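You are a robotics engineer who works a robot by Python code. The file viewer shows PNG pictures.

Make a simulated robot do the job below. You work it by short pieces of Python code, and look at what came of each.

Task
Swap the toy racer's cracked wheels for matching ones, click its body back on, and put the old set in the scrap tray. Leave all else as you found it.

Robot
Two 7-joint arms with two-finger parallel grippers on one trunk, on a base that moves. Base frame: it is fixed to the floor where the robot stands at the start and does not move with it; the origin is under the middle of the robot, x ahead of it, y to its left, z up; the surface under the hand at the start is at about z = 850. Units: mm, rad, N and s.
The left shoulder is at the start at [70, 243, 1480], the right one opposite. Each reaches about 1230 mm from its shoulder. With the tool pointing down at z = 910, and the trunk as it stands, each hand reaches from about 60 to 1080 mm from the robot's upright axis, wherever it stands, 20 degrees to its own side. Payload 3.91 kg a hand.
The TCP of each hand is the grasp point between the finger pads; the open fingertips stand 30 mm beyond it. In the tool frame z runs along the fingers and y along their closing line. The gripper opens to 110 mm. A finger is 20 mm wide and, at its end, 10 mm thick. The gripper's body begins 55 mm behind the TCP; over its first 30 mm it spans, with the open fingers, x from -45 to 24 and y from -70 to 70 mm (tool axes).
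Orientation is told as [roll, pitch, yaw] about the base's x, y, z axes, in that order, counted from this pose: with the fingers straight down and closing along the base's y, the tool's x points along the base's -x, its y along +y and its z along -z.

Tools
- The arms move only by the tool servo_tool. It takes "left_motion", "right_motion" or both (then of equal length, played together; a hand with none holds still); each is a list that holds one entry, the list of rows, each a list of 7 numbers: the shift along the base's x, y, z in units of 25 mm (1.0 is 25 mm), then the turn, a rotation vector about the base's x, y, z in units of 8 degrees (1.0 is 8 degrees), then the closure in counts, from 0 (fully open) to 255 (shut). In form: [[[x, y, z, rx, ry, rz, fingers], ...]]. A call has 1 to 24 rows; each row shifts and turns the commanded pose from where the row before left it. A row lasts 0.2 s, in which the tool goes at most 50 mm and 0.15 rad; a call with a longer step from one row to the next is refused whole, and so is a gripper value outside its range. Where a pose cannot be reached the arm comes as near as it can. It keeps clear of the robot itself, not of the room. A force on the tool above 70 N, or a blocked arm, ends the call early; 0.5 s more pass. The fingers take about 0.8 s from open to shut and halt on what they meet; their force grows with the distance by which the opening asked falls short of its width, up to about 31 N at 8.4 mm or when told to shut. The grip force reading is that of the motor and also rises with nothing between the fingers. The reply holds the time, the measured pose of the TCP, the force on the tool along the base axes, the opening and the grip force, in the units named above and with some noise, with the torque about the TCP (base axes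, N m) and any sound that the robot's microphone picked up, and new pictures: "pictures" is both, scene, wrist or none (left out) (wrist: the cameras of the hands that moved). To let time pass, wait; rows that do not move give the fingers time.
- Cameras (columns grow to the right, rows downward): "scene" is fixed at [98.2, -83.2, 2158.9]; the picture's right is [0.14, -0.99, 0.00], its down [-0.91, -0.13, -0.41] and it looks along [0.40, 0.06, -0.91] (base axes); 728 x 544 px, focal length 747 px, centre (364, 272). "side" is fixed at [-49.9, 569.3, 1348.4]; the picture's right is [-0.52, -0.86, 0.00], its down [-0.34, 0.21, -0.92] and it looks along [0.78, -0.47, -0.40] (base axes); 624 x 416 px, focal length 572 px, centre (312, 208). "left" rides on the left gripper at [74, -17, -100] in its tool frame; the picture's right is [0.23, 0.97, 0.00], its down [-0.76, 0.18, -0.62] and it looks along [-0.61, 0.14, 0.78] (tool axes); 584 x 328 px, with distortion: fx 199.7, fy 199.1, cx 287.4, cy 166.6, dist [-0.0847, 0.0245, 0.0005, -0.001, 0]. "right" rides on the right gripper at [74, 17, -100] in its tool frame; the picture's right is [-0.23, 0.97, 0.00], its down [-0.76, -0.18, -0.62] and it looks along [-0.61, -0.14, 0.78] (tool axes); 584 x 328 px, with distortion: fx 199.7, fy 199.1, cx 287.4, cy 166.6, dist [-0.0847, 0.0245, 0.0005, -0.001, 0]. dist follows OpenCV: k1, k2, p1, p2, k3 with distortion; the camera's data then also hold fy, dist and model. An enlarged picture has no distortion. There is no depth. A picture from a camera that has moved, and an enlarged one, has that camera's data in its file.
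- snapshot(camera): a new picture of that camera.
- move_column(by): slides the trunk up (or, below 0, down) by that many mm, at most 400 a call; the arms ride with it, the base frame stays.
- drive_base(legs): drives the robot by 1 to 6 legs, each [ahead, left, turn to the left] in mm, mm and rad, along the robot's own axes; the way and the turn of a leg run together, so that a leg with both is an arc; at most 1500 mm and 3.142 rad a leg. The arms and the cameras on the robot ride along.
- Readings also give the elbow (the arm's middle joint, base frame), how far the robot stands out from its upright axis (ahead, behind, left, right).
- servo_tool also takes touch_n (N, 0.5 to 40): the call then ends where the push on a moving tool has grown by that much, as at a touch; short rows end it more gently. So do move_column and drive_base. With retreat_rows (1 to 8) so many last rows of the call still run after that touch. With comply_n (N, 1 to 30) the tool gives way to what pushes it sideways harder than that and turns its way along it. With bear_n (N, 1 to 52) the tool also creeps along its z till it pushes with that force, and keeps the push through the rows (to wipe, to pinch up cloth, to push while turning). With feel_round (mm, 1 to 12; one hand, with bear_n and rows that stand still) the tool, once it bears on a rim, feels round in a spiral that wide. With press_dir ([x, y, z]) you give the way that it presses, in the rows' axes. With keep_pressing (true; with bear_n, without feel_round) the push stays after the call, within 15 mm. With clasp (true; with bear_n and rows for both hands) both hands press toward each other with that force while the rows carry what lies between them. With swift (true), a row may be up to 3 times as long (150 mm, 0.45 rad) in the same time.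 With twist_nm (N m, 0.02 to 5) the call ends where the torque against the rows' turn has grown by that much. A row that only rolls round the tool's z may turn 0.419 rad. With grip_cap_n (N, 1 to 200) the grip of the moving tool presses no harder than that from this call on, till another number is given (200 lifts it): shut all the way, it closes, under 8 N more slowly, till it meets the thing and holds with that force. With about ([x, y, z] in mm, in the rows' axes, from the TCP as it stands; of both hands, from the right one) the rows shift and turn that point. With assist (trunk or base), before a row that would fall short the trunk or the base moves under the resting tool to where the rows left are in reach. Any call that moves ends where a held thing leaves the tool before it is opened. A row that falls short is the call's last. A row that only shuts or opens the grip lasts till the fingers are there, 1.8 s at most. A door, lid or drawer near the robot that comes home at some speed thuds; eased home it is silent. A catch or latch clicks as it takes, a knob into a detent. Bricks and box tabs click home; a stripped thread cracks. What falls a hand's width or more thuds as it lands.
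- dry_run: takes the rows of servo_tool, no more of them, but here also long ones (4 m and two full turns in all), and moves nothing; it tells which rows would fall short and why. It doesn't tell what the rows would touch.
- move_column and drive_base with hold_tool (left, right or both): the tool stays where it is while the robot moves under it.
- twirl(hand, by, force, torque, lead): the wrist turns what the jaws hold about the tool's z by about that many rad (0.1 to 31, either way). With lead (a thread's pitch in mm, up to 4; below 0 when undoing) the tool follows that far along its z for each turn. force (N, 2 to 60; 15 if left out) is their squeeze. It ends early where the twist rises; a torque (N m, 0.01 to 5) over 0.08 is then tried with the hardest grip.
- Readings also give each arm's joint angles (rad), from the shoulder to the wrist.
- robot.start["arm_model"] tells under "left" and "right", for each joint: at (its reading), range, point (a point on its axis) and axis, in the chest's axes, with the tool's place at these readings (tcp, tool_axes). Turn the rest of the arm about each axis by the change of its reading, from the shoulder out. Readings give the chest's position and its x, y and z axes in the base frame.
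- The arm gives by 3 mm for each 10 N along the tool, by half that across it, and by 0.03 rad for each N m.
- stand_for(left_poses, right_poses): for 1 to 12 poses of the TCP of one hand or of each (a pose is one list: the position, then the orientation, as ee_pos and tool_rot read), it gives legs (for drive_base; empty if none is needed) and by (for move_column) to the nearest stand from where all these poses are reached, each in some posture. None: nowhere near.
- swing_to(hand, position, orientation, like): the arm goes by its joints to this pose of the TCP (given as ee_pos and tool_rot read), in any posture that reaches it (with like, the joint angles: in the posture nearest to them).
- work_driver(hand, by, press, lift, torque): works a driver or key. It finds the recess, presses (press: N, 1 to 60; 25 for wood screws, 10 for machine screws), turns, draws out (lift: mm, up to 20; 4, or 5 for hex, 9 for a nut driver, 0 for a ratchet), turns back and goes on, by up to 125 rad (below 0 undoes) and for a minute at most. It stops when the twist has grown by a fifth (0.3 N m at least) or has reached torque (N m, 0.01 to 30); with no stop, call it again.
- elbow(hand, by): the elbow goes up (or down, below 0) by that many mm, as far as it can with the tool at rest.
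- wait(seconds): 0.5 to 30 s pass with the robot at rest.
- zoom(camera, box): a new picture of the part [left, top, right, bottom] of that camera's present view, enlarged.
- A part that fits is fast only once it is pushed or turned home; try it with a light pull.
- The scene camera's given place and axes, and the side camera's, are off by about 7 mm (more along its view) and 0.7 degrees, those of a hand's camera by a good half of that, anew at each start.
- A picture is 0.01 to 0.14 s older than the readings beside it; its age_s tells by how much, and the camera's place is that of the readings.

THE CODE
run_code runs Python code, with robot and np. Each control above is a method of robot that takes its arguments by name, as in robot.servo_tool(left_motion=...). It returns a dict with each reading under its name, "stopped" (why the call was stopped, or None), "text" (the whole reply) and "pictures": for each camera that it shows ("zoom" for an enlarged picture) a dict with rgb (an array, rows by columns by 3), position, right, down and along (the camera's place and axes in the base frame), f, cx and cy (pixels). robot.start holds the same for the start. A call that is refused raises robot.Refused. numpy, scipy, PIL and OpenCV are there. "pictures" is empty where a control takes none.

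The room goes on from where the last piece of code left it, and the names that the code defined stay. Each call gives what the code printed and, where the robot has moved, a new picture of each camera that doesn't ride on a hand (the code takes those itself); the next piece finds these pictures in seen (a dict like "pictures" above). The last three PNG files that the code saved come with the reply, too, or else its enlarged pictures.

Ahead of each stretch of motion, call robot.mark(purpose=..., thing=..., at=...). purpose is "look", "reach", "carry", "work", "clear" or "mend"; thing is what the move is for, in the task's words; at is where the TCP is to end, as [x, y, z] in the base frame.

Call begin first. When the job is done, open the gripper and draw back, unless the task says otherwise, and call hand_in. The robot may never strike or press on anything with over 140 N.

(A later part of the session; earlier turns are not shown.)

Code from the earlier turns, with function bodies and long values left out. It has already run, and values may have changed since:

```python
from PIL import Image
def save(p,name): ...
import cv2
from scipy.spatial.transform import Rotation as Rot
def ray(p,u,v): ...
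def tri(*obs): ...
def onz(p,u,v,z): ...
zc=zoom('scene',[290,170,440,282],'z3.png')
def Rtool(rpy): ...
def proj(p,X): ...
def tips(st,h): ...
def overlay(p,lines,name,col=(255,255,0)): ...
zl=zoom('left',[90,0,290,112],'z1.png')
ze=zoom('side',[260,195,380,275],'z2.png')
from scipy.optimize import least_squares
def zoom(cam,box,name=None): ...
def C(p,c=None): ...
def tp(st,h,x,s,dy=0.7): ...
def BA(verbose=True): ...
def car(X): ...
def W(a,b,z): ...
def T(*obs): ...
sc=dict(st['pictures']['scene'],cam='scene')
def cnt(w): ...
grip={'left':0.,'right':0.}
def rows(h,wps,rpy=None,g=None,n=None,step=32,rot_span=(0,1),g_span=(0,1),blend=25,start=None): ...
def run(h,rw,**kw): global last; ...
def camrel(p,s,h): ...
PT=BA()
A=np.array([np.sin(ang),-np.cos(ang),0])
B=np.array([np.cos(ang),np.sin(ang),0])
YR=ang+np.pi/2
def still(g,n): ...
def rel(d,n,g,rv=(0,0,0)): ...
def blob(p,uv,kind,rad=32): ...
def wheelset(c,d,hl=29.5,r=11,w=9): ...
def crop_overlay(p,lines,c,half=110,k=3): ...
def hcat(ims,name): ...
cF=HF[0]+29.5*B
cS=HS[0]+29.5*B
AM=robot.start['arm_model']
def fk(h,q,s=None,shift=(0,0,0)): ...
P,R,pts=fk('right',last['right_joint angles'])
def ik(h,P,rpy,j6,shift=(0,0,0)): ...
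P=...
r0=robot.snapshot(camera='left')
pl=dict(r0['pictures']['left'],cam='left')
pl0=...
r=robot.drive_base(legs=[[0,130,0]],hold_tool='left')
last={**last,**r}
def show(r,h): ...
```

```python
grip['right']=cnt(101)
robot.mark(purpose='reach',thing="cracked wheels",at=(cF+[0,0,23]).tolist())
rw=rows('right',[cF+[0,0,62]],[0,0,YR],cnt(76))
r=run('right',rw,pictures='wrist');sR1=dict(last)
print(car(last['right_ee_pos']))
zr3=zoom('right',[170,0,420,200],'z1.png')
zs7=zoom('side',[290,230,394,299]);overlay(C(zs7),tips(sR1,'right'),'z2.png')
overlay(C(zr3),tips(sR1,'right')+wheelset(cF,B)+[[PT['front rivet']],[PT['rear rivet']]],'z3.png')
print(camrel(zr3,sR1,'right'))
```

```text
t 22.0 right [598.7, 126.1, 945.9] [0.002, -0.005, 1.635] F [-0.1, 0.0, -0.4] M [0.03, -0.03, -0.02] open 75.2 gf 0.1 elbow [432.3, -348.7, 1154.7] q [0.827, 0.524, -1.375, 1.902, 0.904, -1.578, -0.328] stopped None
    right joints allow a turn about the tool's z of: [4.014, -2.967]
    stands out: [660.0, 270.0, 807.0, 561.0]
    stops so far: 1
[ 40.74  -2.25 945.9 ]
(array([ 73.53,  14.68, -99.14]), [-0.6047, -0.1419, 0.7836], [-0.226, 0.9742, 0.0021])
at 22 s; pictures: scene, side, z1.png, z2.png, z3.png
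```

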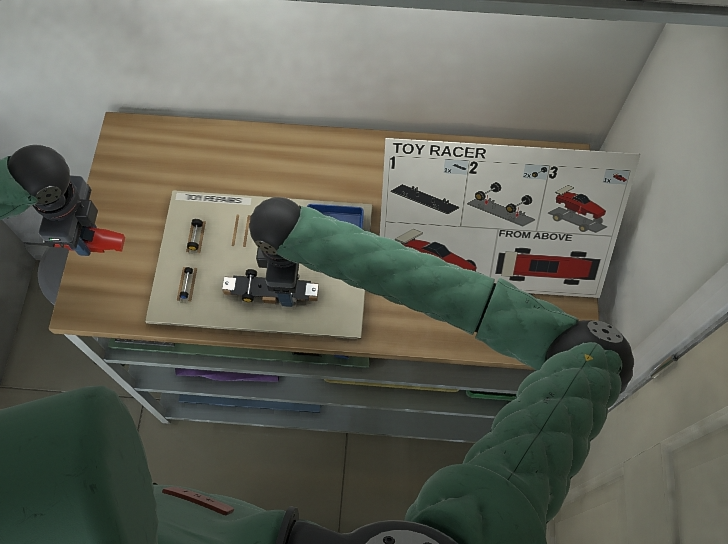

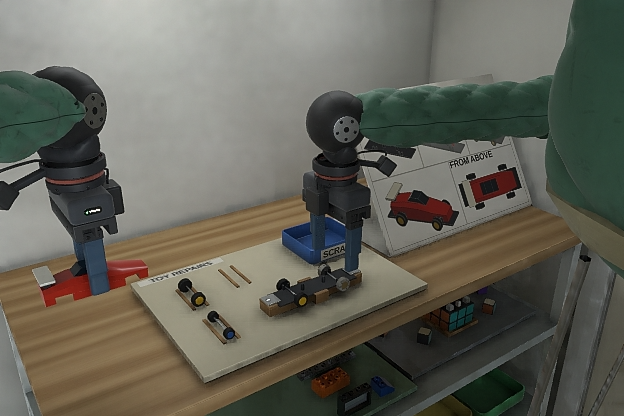

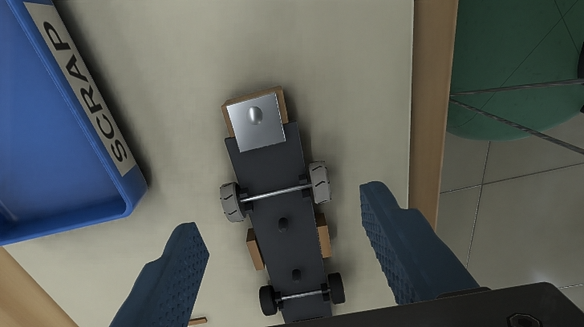

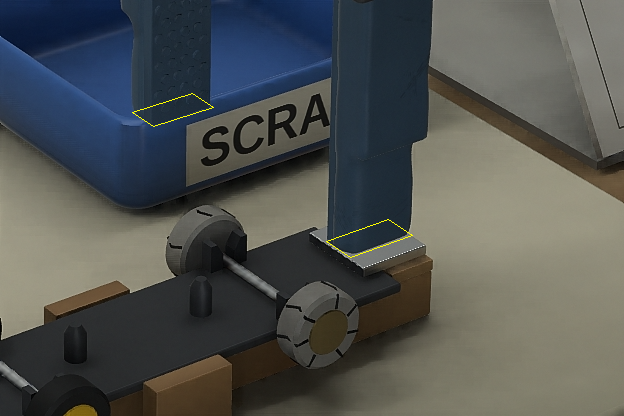

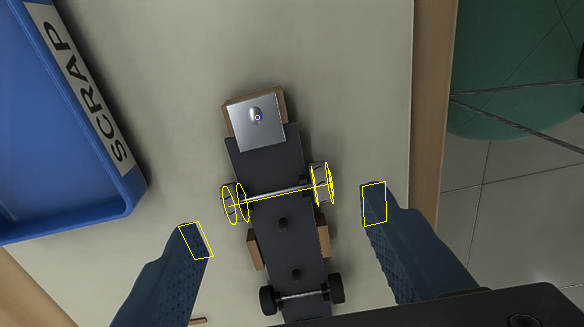

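```python
r=run('right',rows('right',[cF+[0,0,23.5]],[0,0,YR],cnt(69),n=6,start=np.array(last['right_ee_pos'])+0.7*B),pictures='wrist');sR2=dict(last)
print(car(last['right_ee_pos']))
RB=[225,90,355,165]
zr4=zoom('right',RB,'z1.png')
zs8=zoom('side',[290,240,394,309]);overlay(C(zs8),tips(sR2,'right'),'z2.png')
overlay(C(zr4),tips(sR2,'right')+wheelset(cF,B),'z3.png')
print(camrel(zr4,sR2,'right'))
```

```text
t 23.8 right [600.9, 127.9, 904.2] [0.005, 0.002, 1.636] F [0.6, 0.1, 0.2] M [0.0, 0.02, 0.01] open 69.1 gf 0.1 elbow [427.2, -344.4, 1145.8] q [0.808, 0.511, -1.407, 1.841, 0.874, -1.524, -0.346] stopped None
    right joints allow a turn about the tool's z of: [4.189, -2.967]
    stands out: [660.0, 270.0, 807.0, 553.0]
    stops so far: 1
[ 39.09   0.06 904.2 ]
(array([  74.3 ,   16.77, -101.17]), [-0.6074, -0.1415, 0.7818], [-0.2278, 0.9736, -0.0009])
at 24 s; pictures: scene, side, z1.png, z2.png, z3.png
```

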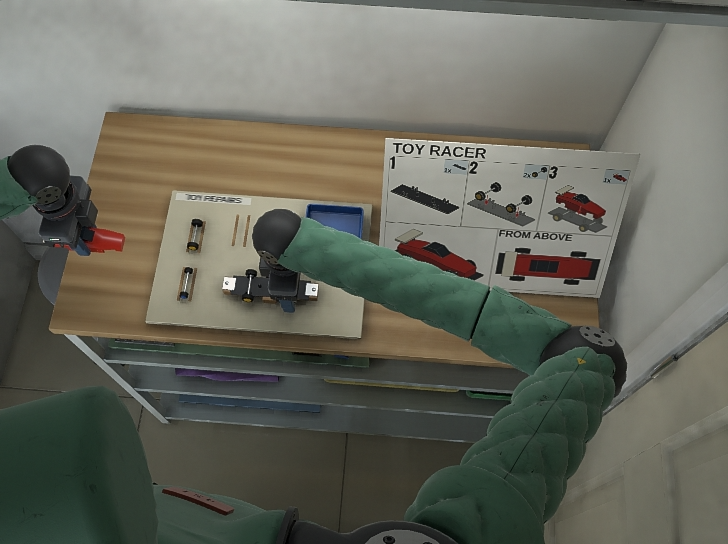

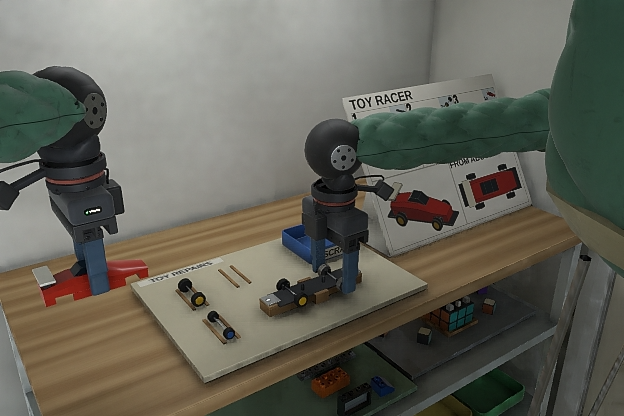

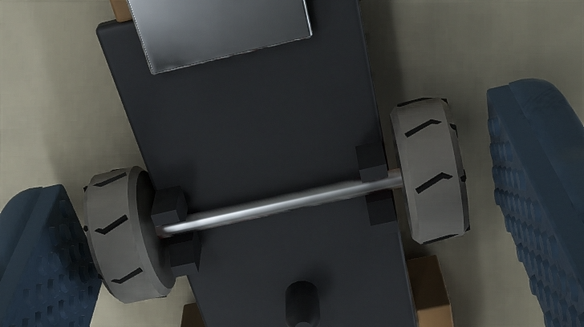

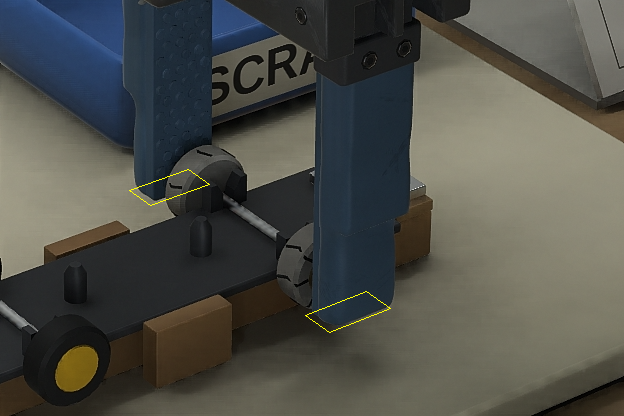

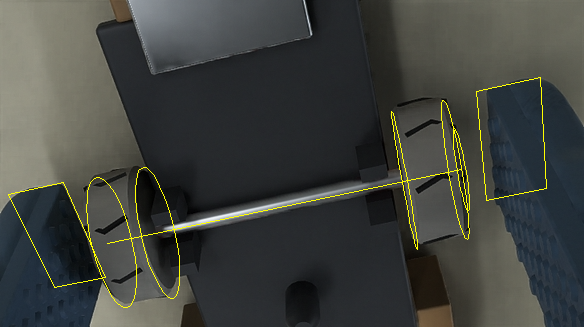

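```python
r=run('right',still(255,4));sR3=dict(last)
print(car(last['right_ee_pos']))
zr5=zoom('right',RB,'z1.png');zr5w=zoom('right',[170,0,420,200])
zs9=zoom('side',[290,240,394,309],'z2.png')
zc9=zoom('scene',[230,240,351,330],'z3.png')
print(camrel(zr5,sR3,'right'))
```

```text
t 25.2 right [601.1, 127.4, 904.3] [0.002, 0.003, 1.637] F [0.1, 0.0, 0.7] M [0.0, -0.03, 0.02] open 57.4 gf 30.9 elbow [427.8, -346.9, 1148.6] q [0.808, 0.513, -1.408, 1.843, 0.871, -1.524, -0.344] stopped None
    left_mean force: [-0.23, 0.03, -0.31]
    right_mean force: [0.07, 0.15, 0.14]
    right joints allow a turn about the tool's z of: [4.189, -2.967]
    stands out: [660.0, 270.0, 807.0, 554.0]
    stops so far: 1
[ 39.6    0.23 904.3 ]
(array([ 74.88,  18.07, -99.44]), [-0.6071, -0.1434, 0.7816], [-0.2298, 0.9732, 0.0002])
at 25 s; pictures: scene, side, z1.png, z2.png, z3.png
```

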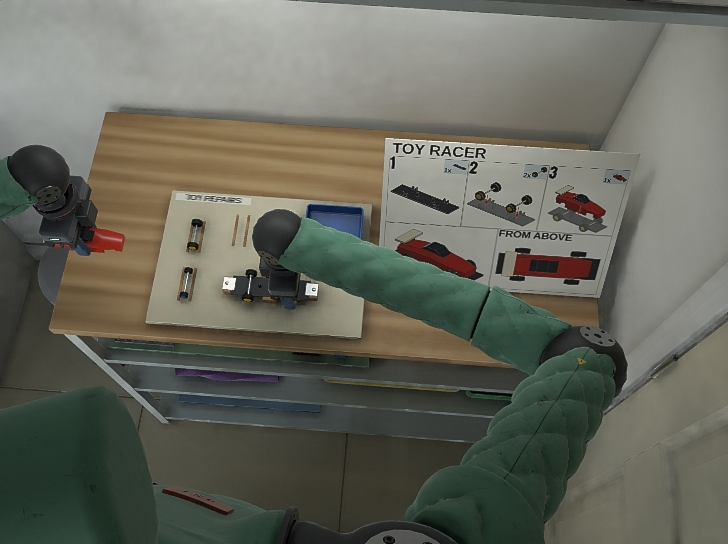

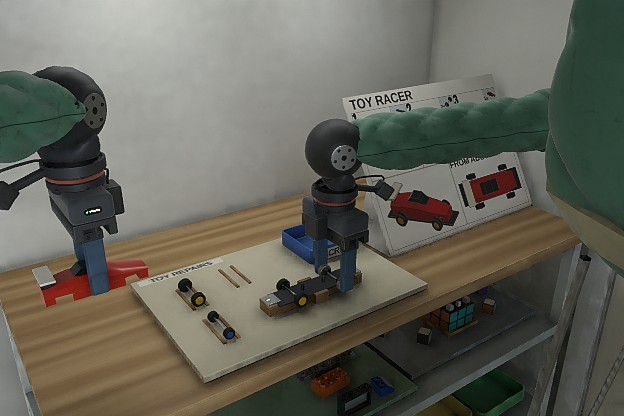

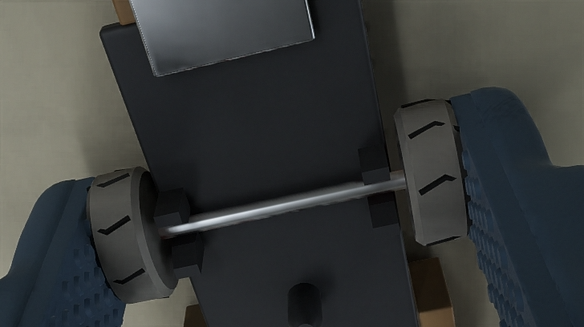

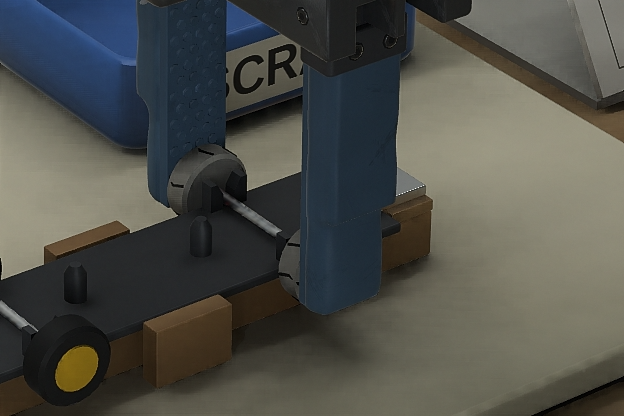

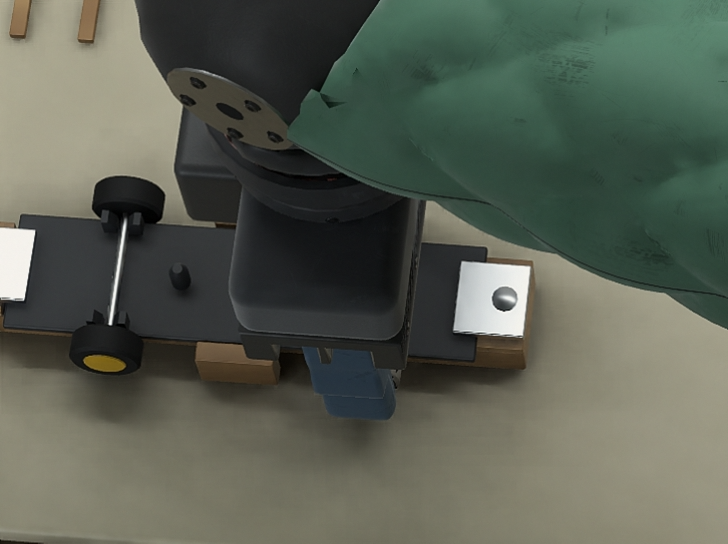

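```python
PW=np.array([601.0,127.5,904.3])
robot.mark(purpose='work',thing="cracked wheels",at=(PW+[0,0,22]).tolist())
r=run('right',rel([0,0,12],6,255)+rel([0,0,10],2,255));sR4=dict(last)
zr6=zoom('right',RB,'z1.png');zr6w=zoom('right',[170,0,420,200])
zs10=zoom('side',[290,240,394,309],'z2.png')
zc10=zoom('scene',[230,240,351,330])
TC=np.mean([T(*o)[0] for o in(((zc,63,386),(ze,268,289)),((zc,339,403),(ze,516,205)),((zc,87,167),(ze,116,184)),((zc,354,184),(ze,352,115)))],axis=0);print('tray',TC)
print('floor corner',T((zc,345,222),(ze,352,180)))
```

```text
t 27.2 right [600.7, 126.6, 926.7] [0.002, 0.003, 1.637] F [0.9, -0.2, -0.5] M [-0.01, -0.01, 0.04] open 57.4 gf 30.9 elbow [432.1, -350.0, 1153.8] q [0.822, 0.518, -1.395, 1.874, 0.888, -1.552, -0.332] stopped None
    right joints allow a turn about the tool's z of: [4.189, -2.967]
    stands out: [660.0, 270.0, 807.0, 557.0]
    stops so far: 1
tray [729.92  69.61 891.37]
floor corner (array([777.3 ,  23.16, 866.24]), [0.4, 0.4])
at 27 s; pictures: scene, side, z1.png, z2.png
```

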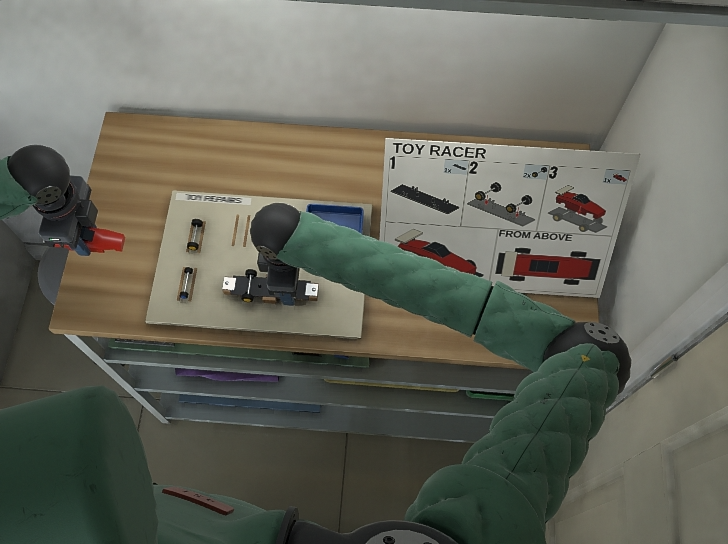

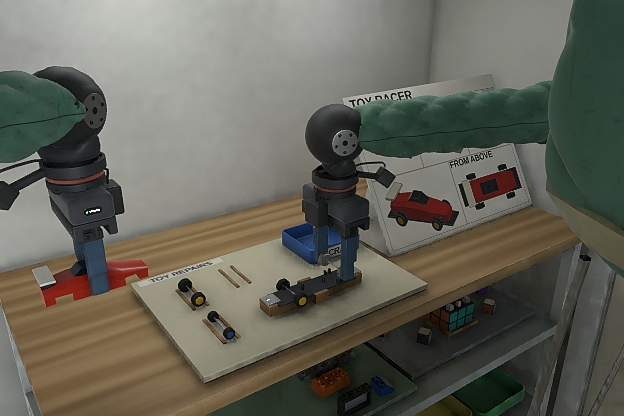

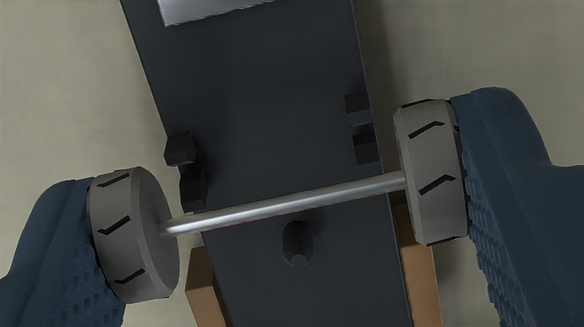

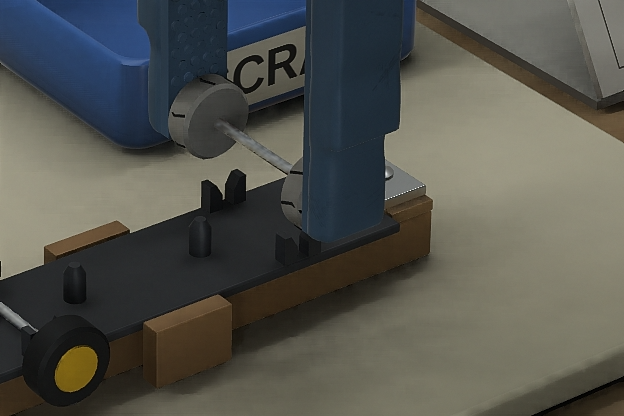

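```python
RC=np.mean([PT[k] for k in('rail a near','rail b near','rail a far','rail b far')],axis=0);RC[2]=896.5;print(RC)
robot.mark(purpose='carry',thing="cracked wheels",at=RC.tolist())
r=run('right',rows('right',[[612,138,945],RC+[0,0,45],RC+[0,0,7]],[0,0,YR],step=24,blend=30));sR5=dict(last)
zr7=zoom('right',[200,60,380,200],'z1.png')
zs11=zoom('side',[170,235,290,315],'z2.png')
print(camrel(zr7,sR5,'right'))
```

```text
[713.35 249.11 896.5 ]
t 29.8 right [712.9, 249.4, 903.1] [0.002, 0.003, 1.637] F [-0.2, 0.7, 0.8] M [0.0, -0.01, 0.01] open 57.4 gf 31.0 elbow [490.5, -202.2, 1152.0] q [0.892, 0.236, -1.377, 1.47, 0.908, -1.513, -0.449] stopped None
    right joints allow a turn about the tool's z of: [4.014, -2.618]
    stands out: [770.0, 270.0, 808.0, 414.0]
    stops so far: 1
(array([  73.66,   18.29, -100.24]), [-0.6055, -0.1423, 0.783], [-0.2288, 0.9735, -0.0])
at 30 s; pictures: scene, side, z1.png, z2.png
```

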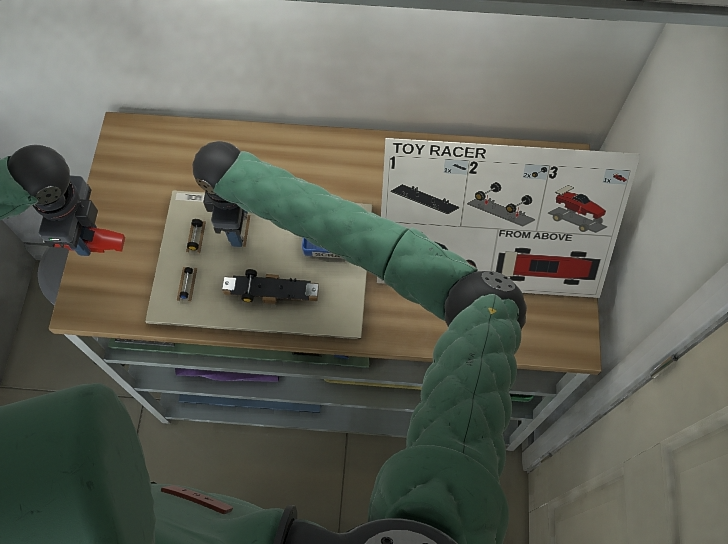

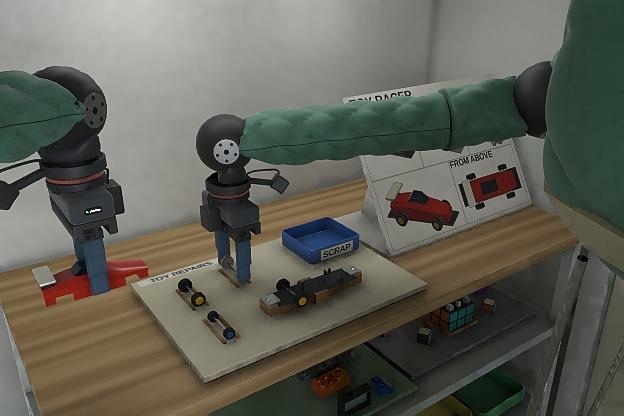

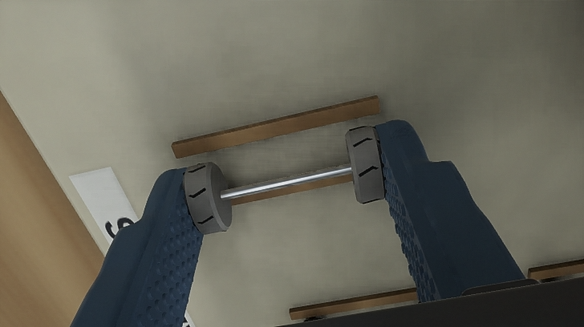

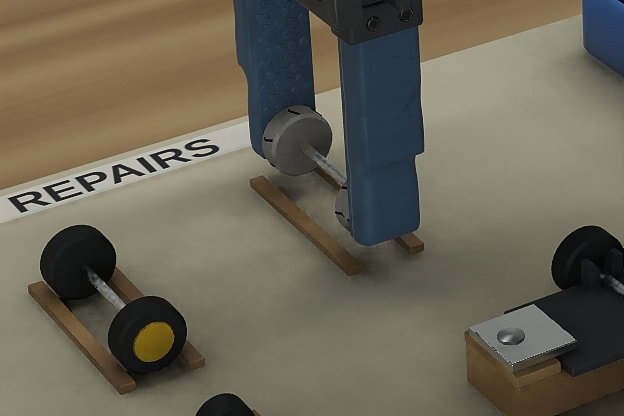

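```python
r=run('right',rel([0,0,-8],4,255),touch_n=2.5);sR6=dict(last)
zs11=zoom('side',[170,235,290,315],'z2.png')
```

```text
t 31.3 right [713.0, 249.4, 898.1] [0.002, 0.003, 1.637] F [0.4, 0.9, -0.2] M [0.01, -0.02, 0.02] open 57.4 gf 30.5 elbow [488.6, -201.1, 1147.6] q [0.887, 0.234, -1.379, 1.459, 0.904, -1.504, -0.454] stopped stopped in row 4 (right hand): the force on the tool changed by as much as was asked; the commanded pose now lies on the row's line, as far along as the tool got
    right joints allow a turn about the tool's z of: [4.014, -2.618]
    stands out: [771.0, 270.0, 808.0, 413.0]
    stops so far: 1
    stopped in row 4 (right hand): the force on the tool changed by as much as was asked; the commanded pose now lies on the row's line, as far along as the tool got
at 31 s; pictures: scene, side, z2.png
```

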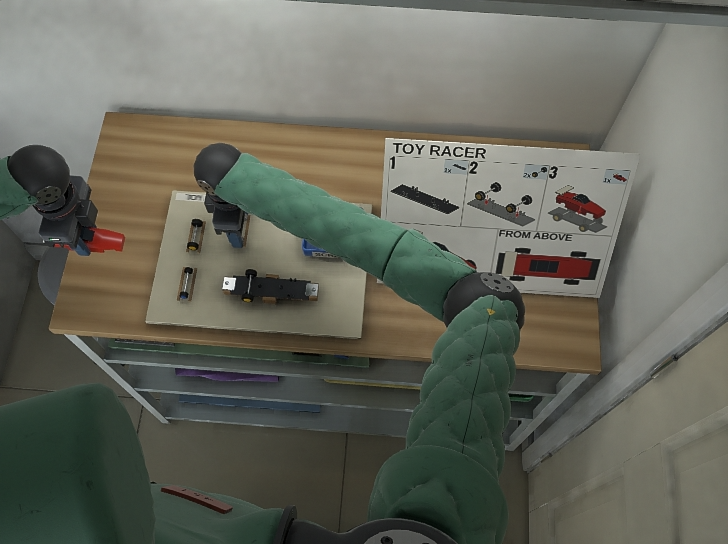

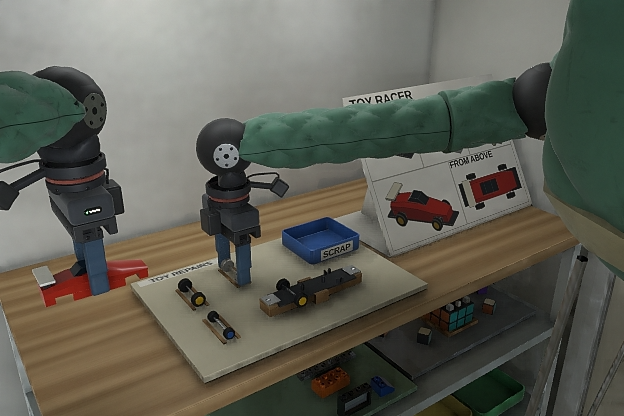

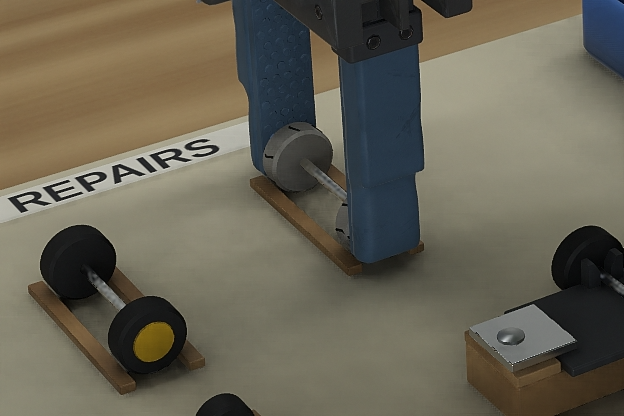

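```python
robot.mark(purpose='clear',thing="cracked wheels",at=list(last['right_ee_pos']))
r=run('right',still(cnt(70),1))
GS=np.array([cS[0],cS[1],897.3]);print(GS)
robot.mark(purpose='reach',thing="matching wheels",at=GS.tolist())
P0=np.array(last['right_ee_pos'])
r=run('right',rows('right',[P0+[0,0,32]-12*A,GS+[0,0,32]+8*A,GS],[0,0,YR],step=20,blend=22));sR7=dict(last)
zr8=zoom('right',RB,'z1.png')
zs12=zoom('side',[160,235,280,315],'z2.png')
```

```text
t 31.8 right [714.4, 250.1, 896.2] [0.004, 0.005, 1.637] F [0.2, 0.1, -0.6] M [0.03, 0.0, 0.04] open 70.4 gf 0.1 elbow [491.8, -200.9, 1146.3] q [0.887, 0.23, -1.379, 1.456, 0.906, -1.504, -0.454] stopped None
    left_mean force: [-0.12, -0.02, -0.04]
    right_mean force: [0.23, -0.28, -0.18]
    right joints allow a turn about the tool's z of: [4.014, -2.618]
    stands out: [772.0, 270.0, 808.0, 412.0]
    stops so far: 1
[687.96 333.03 897.3 ]
t 34.1 right [686.3, 332.1, 899.5] [-0.004, -0.003, 1.635] F [-0.8, 0.2, -0.3] M [-0.01, 0.02, 0.03] open 70.4 gf 0.0 elbow [488.2, -133.8, 1137.7] q [0.874, 0.11, -1.393, 1.403, 0.867, -1.52, -0.389] stopped None
    right joints allow a turn about the tool's z of: [3.316, -2.793]
    stands out: [744.0, 270.0, 809.0, 343.0]
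    stops so far: 1
at 34 s; pictures: scene, side, z1.png, z2.png
```

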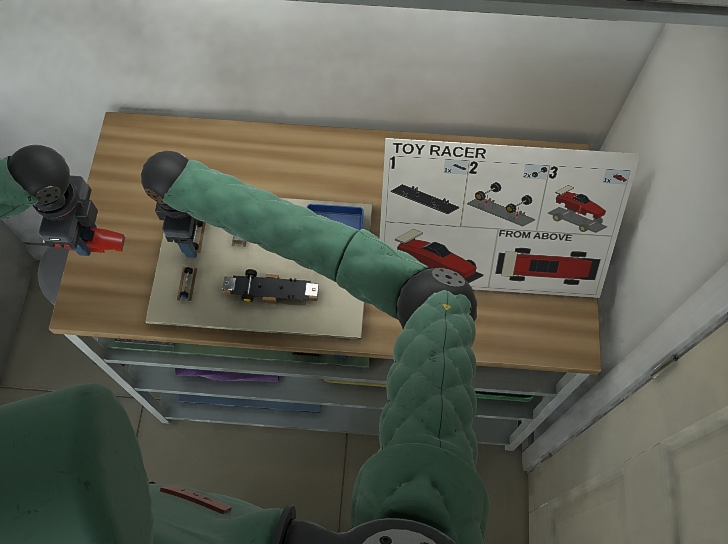

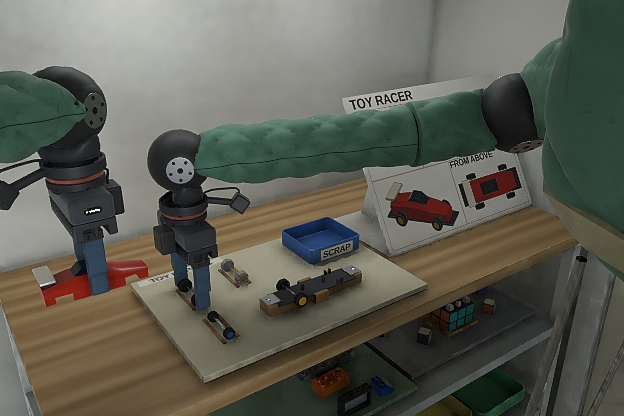

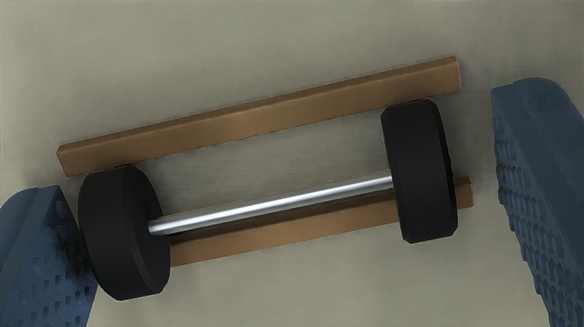

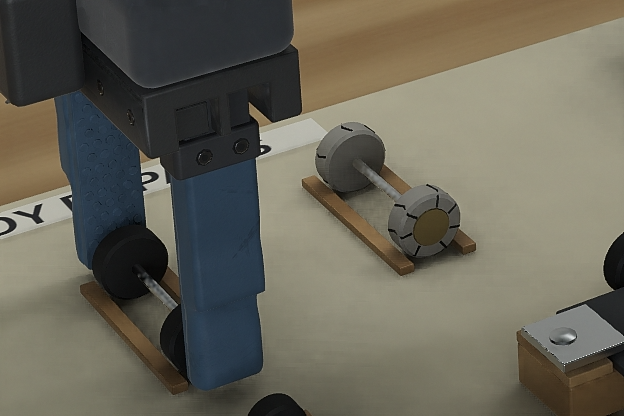

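```python
r=run('right',rel(1.8*B+[0,0,-1.0]-0.3*A,1,cnt(66))+still(255,3));sR8=dict(last)
zr9=zoom('right',RB,'z1.png')
zs13=zoom('side',[160,235,280,315],'z2.png')
```

```text
t 35.1 right [689.6, 332.7, 898.6] [-0.001, 0.001, 1.633] F [-1.0, 0.8, 1.4] M [0.02, 0.0, 0.02] open 57.1 gf 31.3 elbow [490.2, -134.6, 1137.2] q [0.878, 0.105, -1.391, 1.393, 0.869, -1.52, -0.394] stopped None
    left_mean force: [0.34, 0.43, -0.21]
    right_mean force: [-0.54, -0.17, 1.95]
    right joints allow a turn about the tool's z of: [3.316, -2.793]
    stands out: [747.0, 270.0, 809.0, 340.0]
    stops so far: 1
at 35 s; pictures: scene, side, z1.png, z2.png
```

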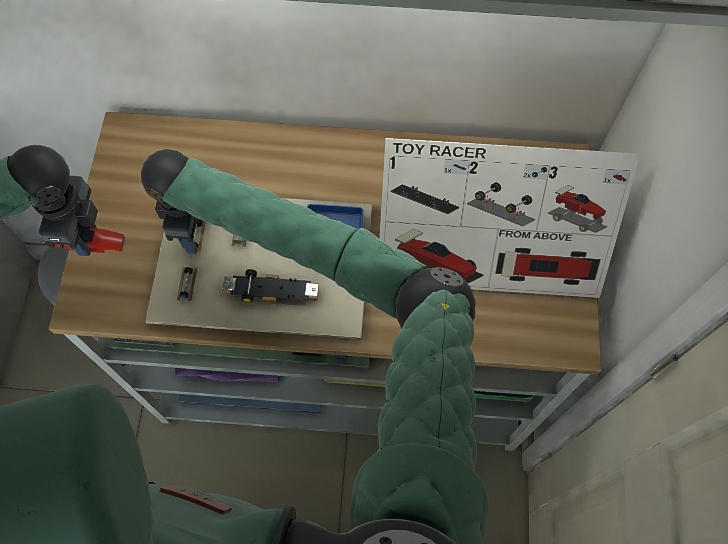

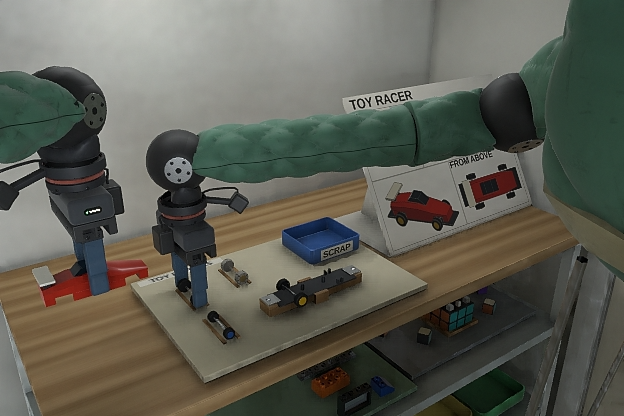

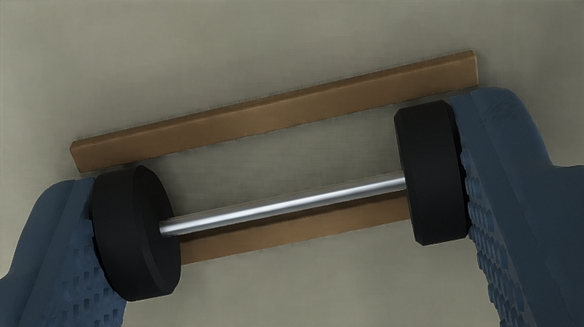

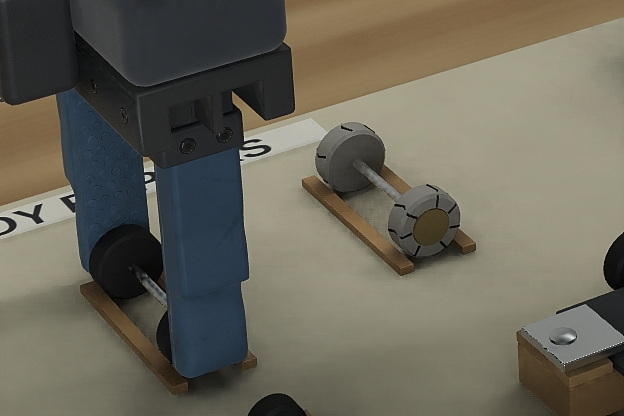

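```python
robot.mark(purpose='carry',thing="matching wheels",at=PW.tolist())
P0=np.array([689.0,332.6,898.0]);G=np.array([600.8,127.0,926.5])
r=run('right',rows('right',[[P0[0],P0[1],950],[G[0]+3,G[1]+8,950],G],[0.002,0.003,1.637],step=26,blend=28,start=P0));sR9=dict(last)
zr10=zoom('right',RB,'z1.png');zr10w=zoom('right',[170,0,420,200])
zs14=zoom('side',[290,240,394,309],'z2.png')
zc14=zoom('scene',[230,240,351,330])
def shift(p0,p1,box,s=22):
    g=lambda p:cv2.GaussianBlur(np.asarray(p['rgb']).astype('float32'),(0,0),0.8)
    a,b=g(p0),g(p1);l,t,r_,bt=box;L,T_=max(0,l-s),max(0,t-s)
    m=cv2.matchTemplate(b[T_:bt+s,L:r_+s],a[t:bt,l:r_],cv2.TM_CCOEFF_NORMED);_,mx,_,(x,y)=cv2.minMaxLoc(m)
    dx=dy=0
    if 0<x<m.shape[1]-1: dx=0.5*(m[y,x-1]-m[y,x+1])/(m[y,x-1]-2*m[y,x]+m[y,x+1])
    if 0<y<m.shape[0]-1: dy=0.5*(m[y-1,x]-m[y+1,x])/(m[y-1,x]-2*m[y,x]+m[y+1,x])
    return np.array([x+dx+L-l,y+dy+T_-t]),round(mx,2)
def J(p,X): q=C(p);return np.array([(proj(q,np.array(X)+e)-proj(q,X))[0] for e in np.eye(3)]).T
def solve(items):
    M=[];y=[]
    for p0,p1,box,X,sg in items:
        d,c=shift(p0,p1,box);print(p0['cam'],box,d,c);M.append(sg*J(p0,X));y.append(d)
    M=np.vstack(M);y=np.concatenate(y);x=np.linalg.lstsq(M,y,rcond=None)[0];print('resid',M@x-y);return x
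d=solve([(zr6,zr10,(150,120,215,165),W(42,16,886),-1),(zr6,zr10,(335,80,388,165),W(40,-16,886),-1),(zs10,zs14,(300,120,410,180),W(40,-35,910),1)])
print('hand offset from reference',d,d@A,d@B)
print('far wheel',shift(zs10,zs14,(200,110,270,165)))
hcat([Image.fromarray(zc10['rgb'][200:460,200:560]),Image.fromarray(zc14['rgb'][200:460,200:560])],'z3.png')
```

```text
t 38.3 right [599.2, 128.0, 923.8] [-0.004, -0.002, 1.643] F [0.1, 0.5, -0.2] M [0.0, -0.04, -0.01] open 57.1 gf 31.0 elbow [430.1, -347.7, 1149.6] q [0.81, 0.517, -1.384, 1.876, 0.878, -1.553, -0.342] stopped None
    right joints allow a turn about the tool's z of: [4.189, -2.967]
    stands out: [660.0, 270.0, 807.0, 557.0]
    stops so far: 1
right (150, 120, 215, 165) [-6.06 -7.1 ] 1.0
right (335, 80, 388, 165) [-3.51 -6.15] 0.97
side (300, 120, 410, 180) [-2.71  6.37] 0.94
resid [ 0.01  1.21 -0.74 -0.17 -1.66 -0.77]
hand offset from reference [-0.61  1.75 -0.82] -1.7854962354173425 -0.4984297501829489
far wheel (array([-6.43,  8.46], dtype=float32), 0.83)
at 38 s; pictures: scene, side, z1.png, z2.png, z3.png
```

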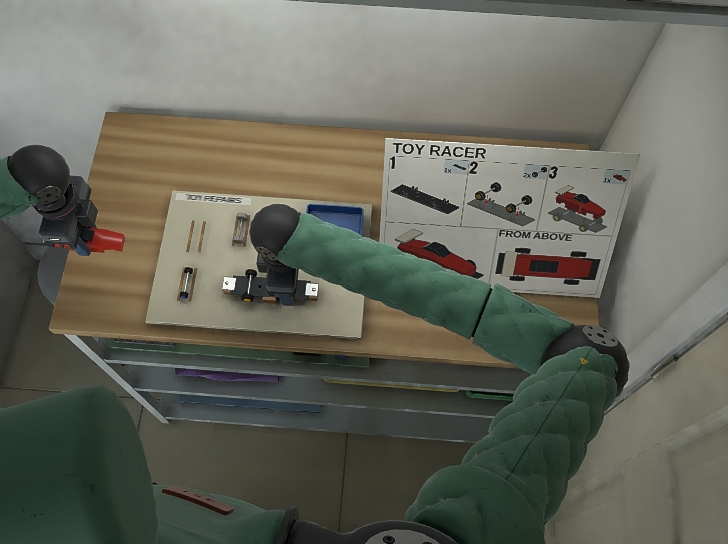

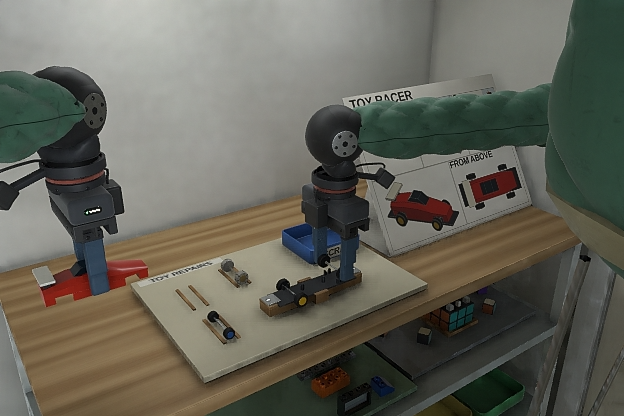

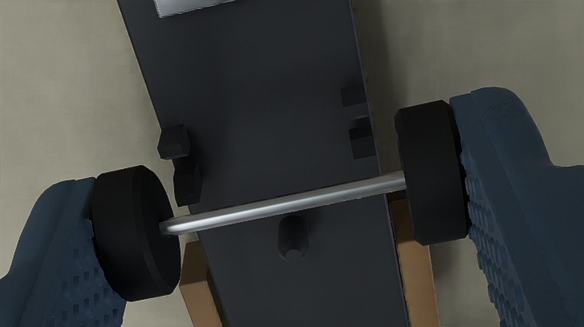

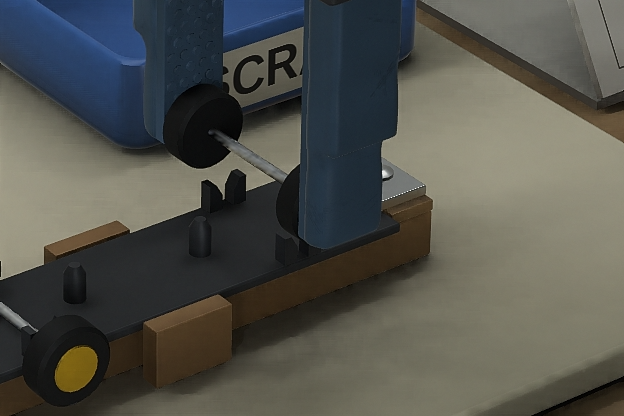

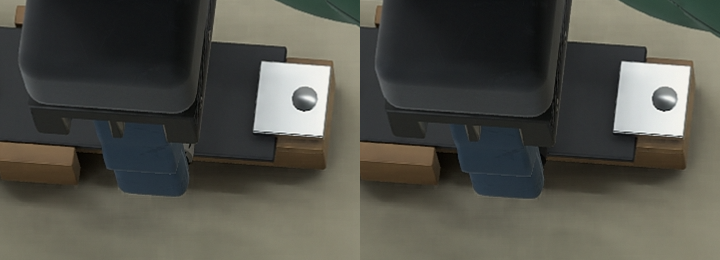

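```python
r=run('right',rel(1.7*A+0.6*B+[0,0,-3],1,255,rv=(0.002,0.003,-0.005))+rel([0,0,-10],3,255));sR10=dict(last)
zr11=zoom('right',RB,'z1.png')
zs15=zoom('side',[290,240,394,309],'z2.png')
zc15=zoom('scene',[230,240,351,330])
def solve(items,s=22):
    M=[];y=[]
    for p0,p1,box,X,sg in items:
        d,c=shift(p0,p1,box,s);print(p0['cam'],box,d,c);M.append(sg*(J(p0,X)+J(p1,X))/2);y.append(d)
    M=np.vstack(M);y=np.concatenate(y);x=np.linalg.lstsq(M,y,rcond=None)[0];print('resid',M@x-y);return x
d=solve([(zr5,zr11,(135,55,185,90),W(69,12,883),-1),(zr5,zr11,(350,135,390,165),W(45,-16,886),-1),(zs9,zs15,(300,30,410,100),W(40,-35,930),1),(zc9,zc15,(250,310,400,355),W(40,-50,965),1)],45)
print('offset from seated',d,d@A,d@B)
```

```text
t 39.4 right [600.7, 125.6, 912.6] [0.0, 0.001, 1.634] F [0.4, 0.1, -0.2] M [-0.01, -0.01, -0.02] open 57.1 gf 30.8 elbow [425.4, -346.2, 1144.2] q [0.801, 0.515, -1.388, 1.857, 0.869, -1.539, -0.346] stopped None
    right joints allow a turn about the tool's z of: [4.189, -2.967]
    stands out: [660.0, 270.0, 807.0, 556.0]
    stops so far: 1
right (135, 55, 185, 90) [  7.73 -20.75] 0.94
right (350, 135, 390, 165) [ -4.96 -21.67] 0.94
side (300, 30, 410, 100) [ 1.28 -0.12] 0.78
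scene (250, 310, 400, 355) [ -1.39 -10.53] 0.87
resid [-5.65  2.49  5.03  3.56 -7.26 -8.57 -4.91  4.84]
offset from seated [0.41 1.64 2.77] -1.6056890451148391 0.5196191951129727
at 39 s; pictures: scene, side, z1.png, z2.png
```

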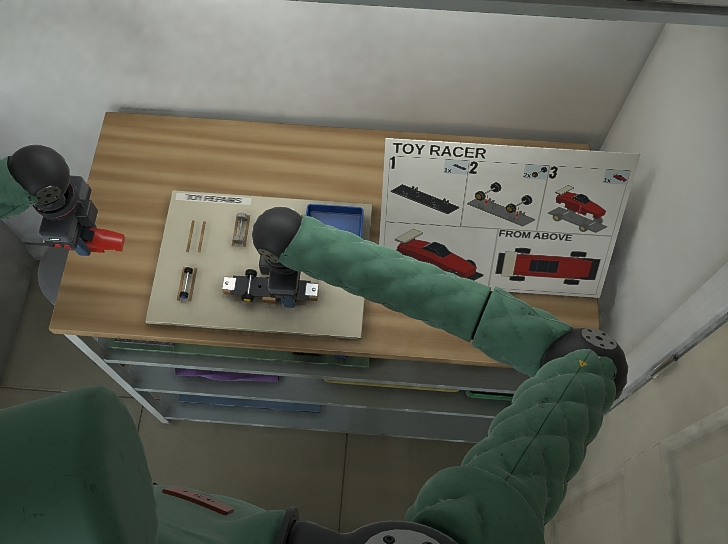

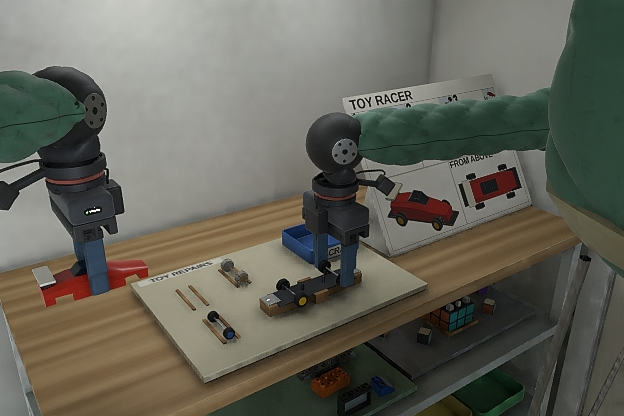

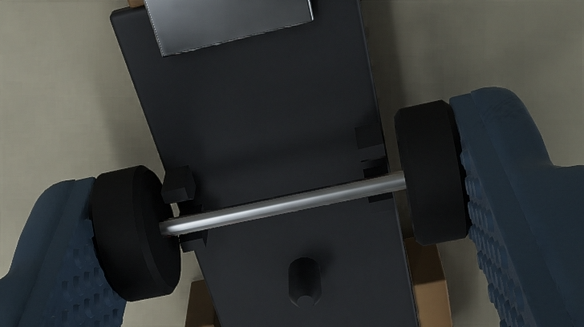

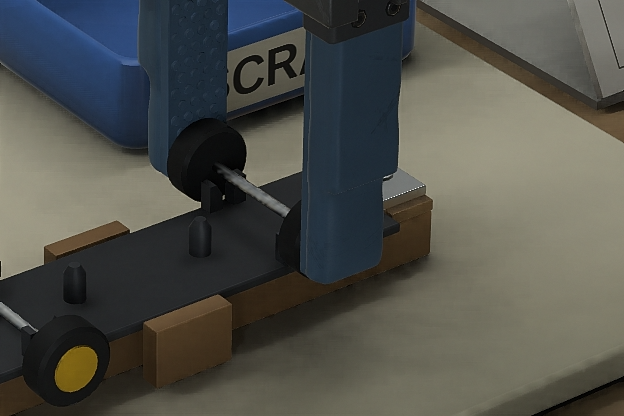

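```python
d=solve([(zr5,zr11,(135,55,185,90),W(69,12,883),-1),(zr5,zr11,(350,135,390,165),W(45,-16,886),-1),(zs9,zs15,(325,45,395,90),W(40,-45,942),1),(zc9,zc15,(255,315,395,348),W(40,-50,965),1)],45)
print('offset from seated',d,d@A,d@B)
```

```text
right (135, 55, 185, 90) [  7.73 -20.75] 0.94
right (350, 135, 390, 165) [ -4.96 -21.67] 0.94
side (325, 45, 395, 90) [  2.75 -32.8 ] 0.98
scene (255, 315, 395, 348) [ -1.95 -10.64] 0.95
resid [-0.08  1.78  0.03 -2.4   0.2   0.88  0.69 -0.47]
offset from seated [-0.08 -0.53  8.91] 0.5263661966830608 -0.11352019014032365
at 39 s; pictures: none, as the robot has not moved
```

```python
robot.mark(purpose='work',thing="matching wheels",at=PW.tolist())
r=run('right',rel(-0.4*A+[0,0,-5],2,255)+rel([0,0,-12],8,255),touch_n=20);sR11=dict(last)
zr12=zoom('right',RB,'z1.png')
zs16=zoom('side',[290,240,394,309],'z2.png')
zc16=zoom('scene',[230,240,351,330])
d=solve([(zr5,zr12,(135,55,185,90),W(69,12,883),-1),(zr5,zr12,(350,135,390,165),W(45,-16,886),-1),(zs9,zs16,(325,45,395,90),W(40,-45,942),1),(zc9,zc16,(255,315,395,348),W(40,-50,965),1)],45)
print('offset from seated',d,d@A,d@B)
```

```text
t 41.6 right [601.2, 126.4, 900.8] [-0.004, 0.0, 1.635] F [-2.1, -1.5, 13.1] M [-0.04, 0.23, -0.01] open 57.1 gf 30.5 elbow [423.4, -343.5, 1140.4] q [0.789, 0.51, -1.393, 1.838, 0.853, -1.52, -0.353] stopped None
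    right joints allow a turn about the tool's z of: [4.189, -2.967]
    stands out: [660.0, 270.0, 807.0, 553.0]
    stops so far: 1
right (135, 55, 185, 90) [-6.92  8.4 ] 0.94
right (350, 135, 390, 165) [ 2.   11.26] 0.97
side (325, 45, 395, 90) [ 0.13 16.8 ] 0.99
scene (255, 315, 395, 348) [1.29 8.59] 0.95
resid [ 0.3   0.96 -1.57  0.9  -1.56 -0.34 -1.55 -2.24]
offset from seated [-0.26  0.47 -4.4 ] -0.4810838080573699 -0.22863750017209658
at 42 s; pictures: scene, side, z1.png, z2.png
```

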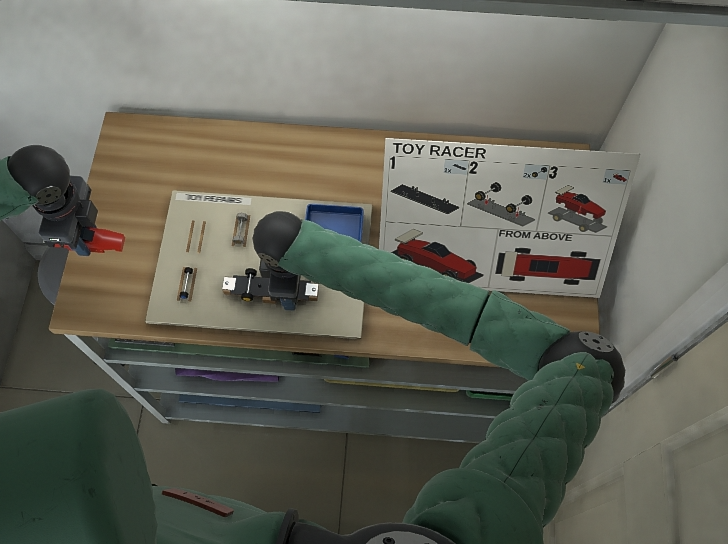

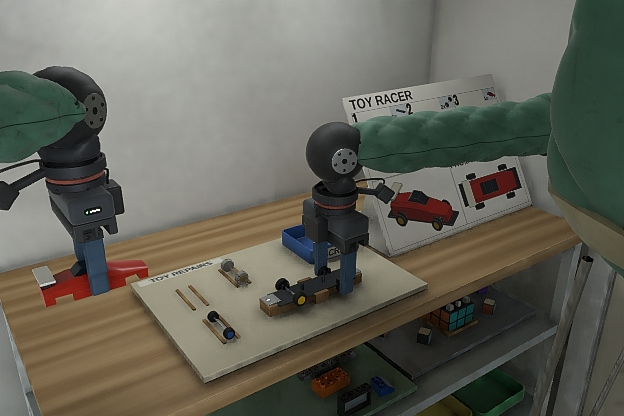

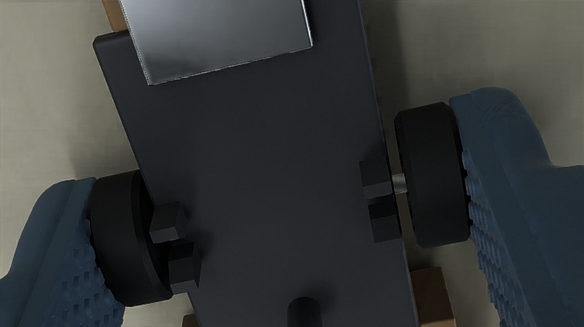

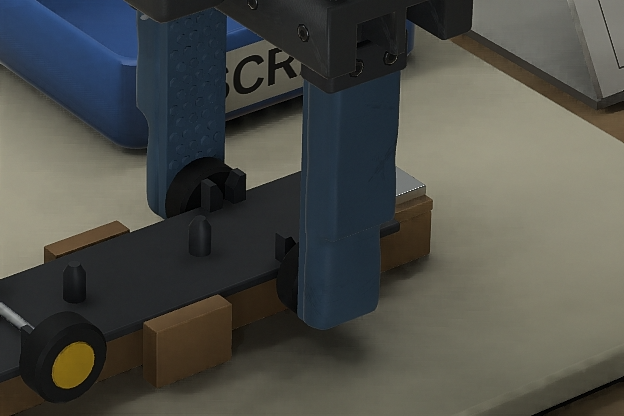

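```python
r=run('right',rel([0,0,7.5],4,255)+still(255,2));sR12=dict(last)
zr13=zoom('right',RB,'z1.png')
zs17=zoom('side',[290,240,394,309],'z2.png')
zc17=zoom('scene',[230,240,351,330])
def offs(zr_,zs_,zc_):
    d=solve([(zr5,zr_,(135,55,185,90),W(69,12,883),-1),(zr5,zr_,(350,135,390,165),W(45,-16,886),-1),(zs9,zs_,(325,45,395,90),W(40,-45,942),1),(zc9,zc_,(255,315,395,348),W(40,-50,965),1)],45)
    print('offset from seated',d,d@A,d@B)
offs(zr13,zs17,zc17)
```

```text
t 46.4 right [601.1, 127.6, 904.5] [-0.002, -0.001, 1.632] F [0.4, -0.7, 1.3] M [-0.04, 0.0, -0.02] open 57.1 gf 30.4 elbow [425.6, -345.2, 1141.4] q [0.792, 0.511, -1.391, 1.843, 0.859, -1.527, -0.351] stopped None
    left_mean force: [0.0, -0.42, -0.58]
    right_mean force: [-0.39, -0.8, 0.98]
    right joints allow a turn about the tool's z of: [4.189, -2.967]
    stands out: [660.0, 270.0, 807.0, 554.0]
    stops so far: 1
right (135, 55, 185, 90) [-2.45  2.89] 0.95
right (350, 135, 390, 165) [0.95 6.32] 0.99
side (325, 45, 395, 90) [1.66 3.59] 0.99
scene (255, 315, 395, 348) [1.71 3.06] 0.98
resid [ 0.77  1.82 -1.21 -1.24 -0.73  0.51 -0.68 -0.97]
offset from seated [-0.16 -0.21 -1.15] 0.20268140916634347 -0.17079148629942792
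at 46 s; pictures: scene, side, z1.png, z2.png
```

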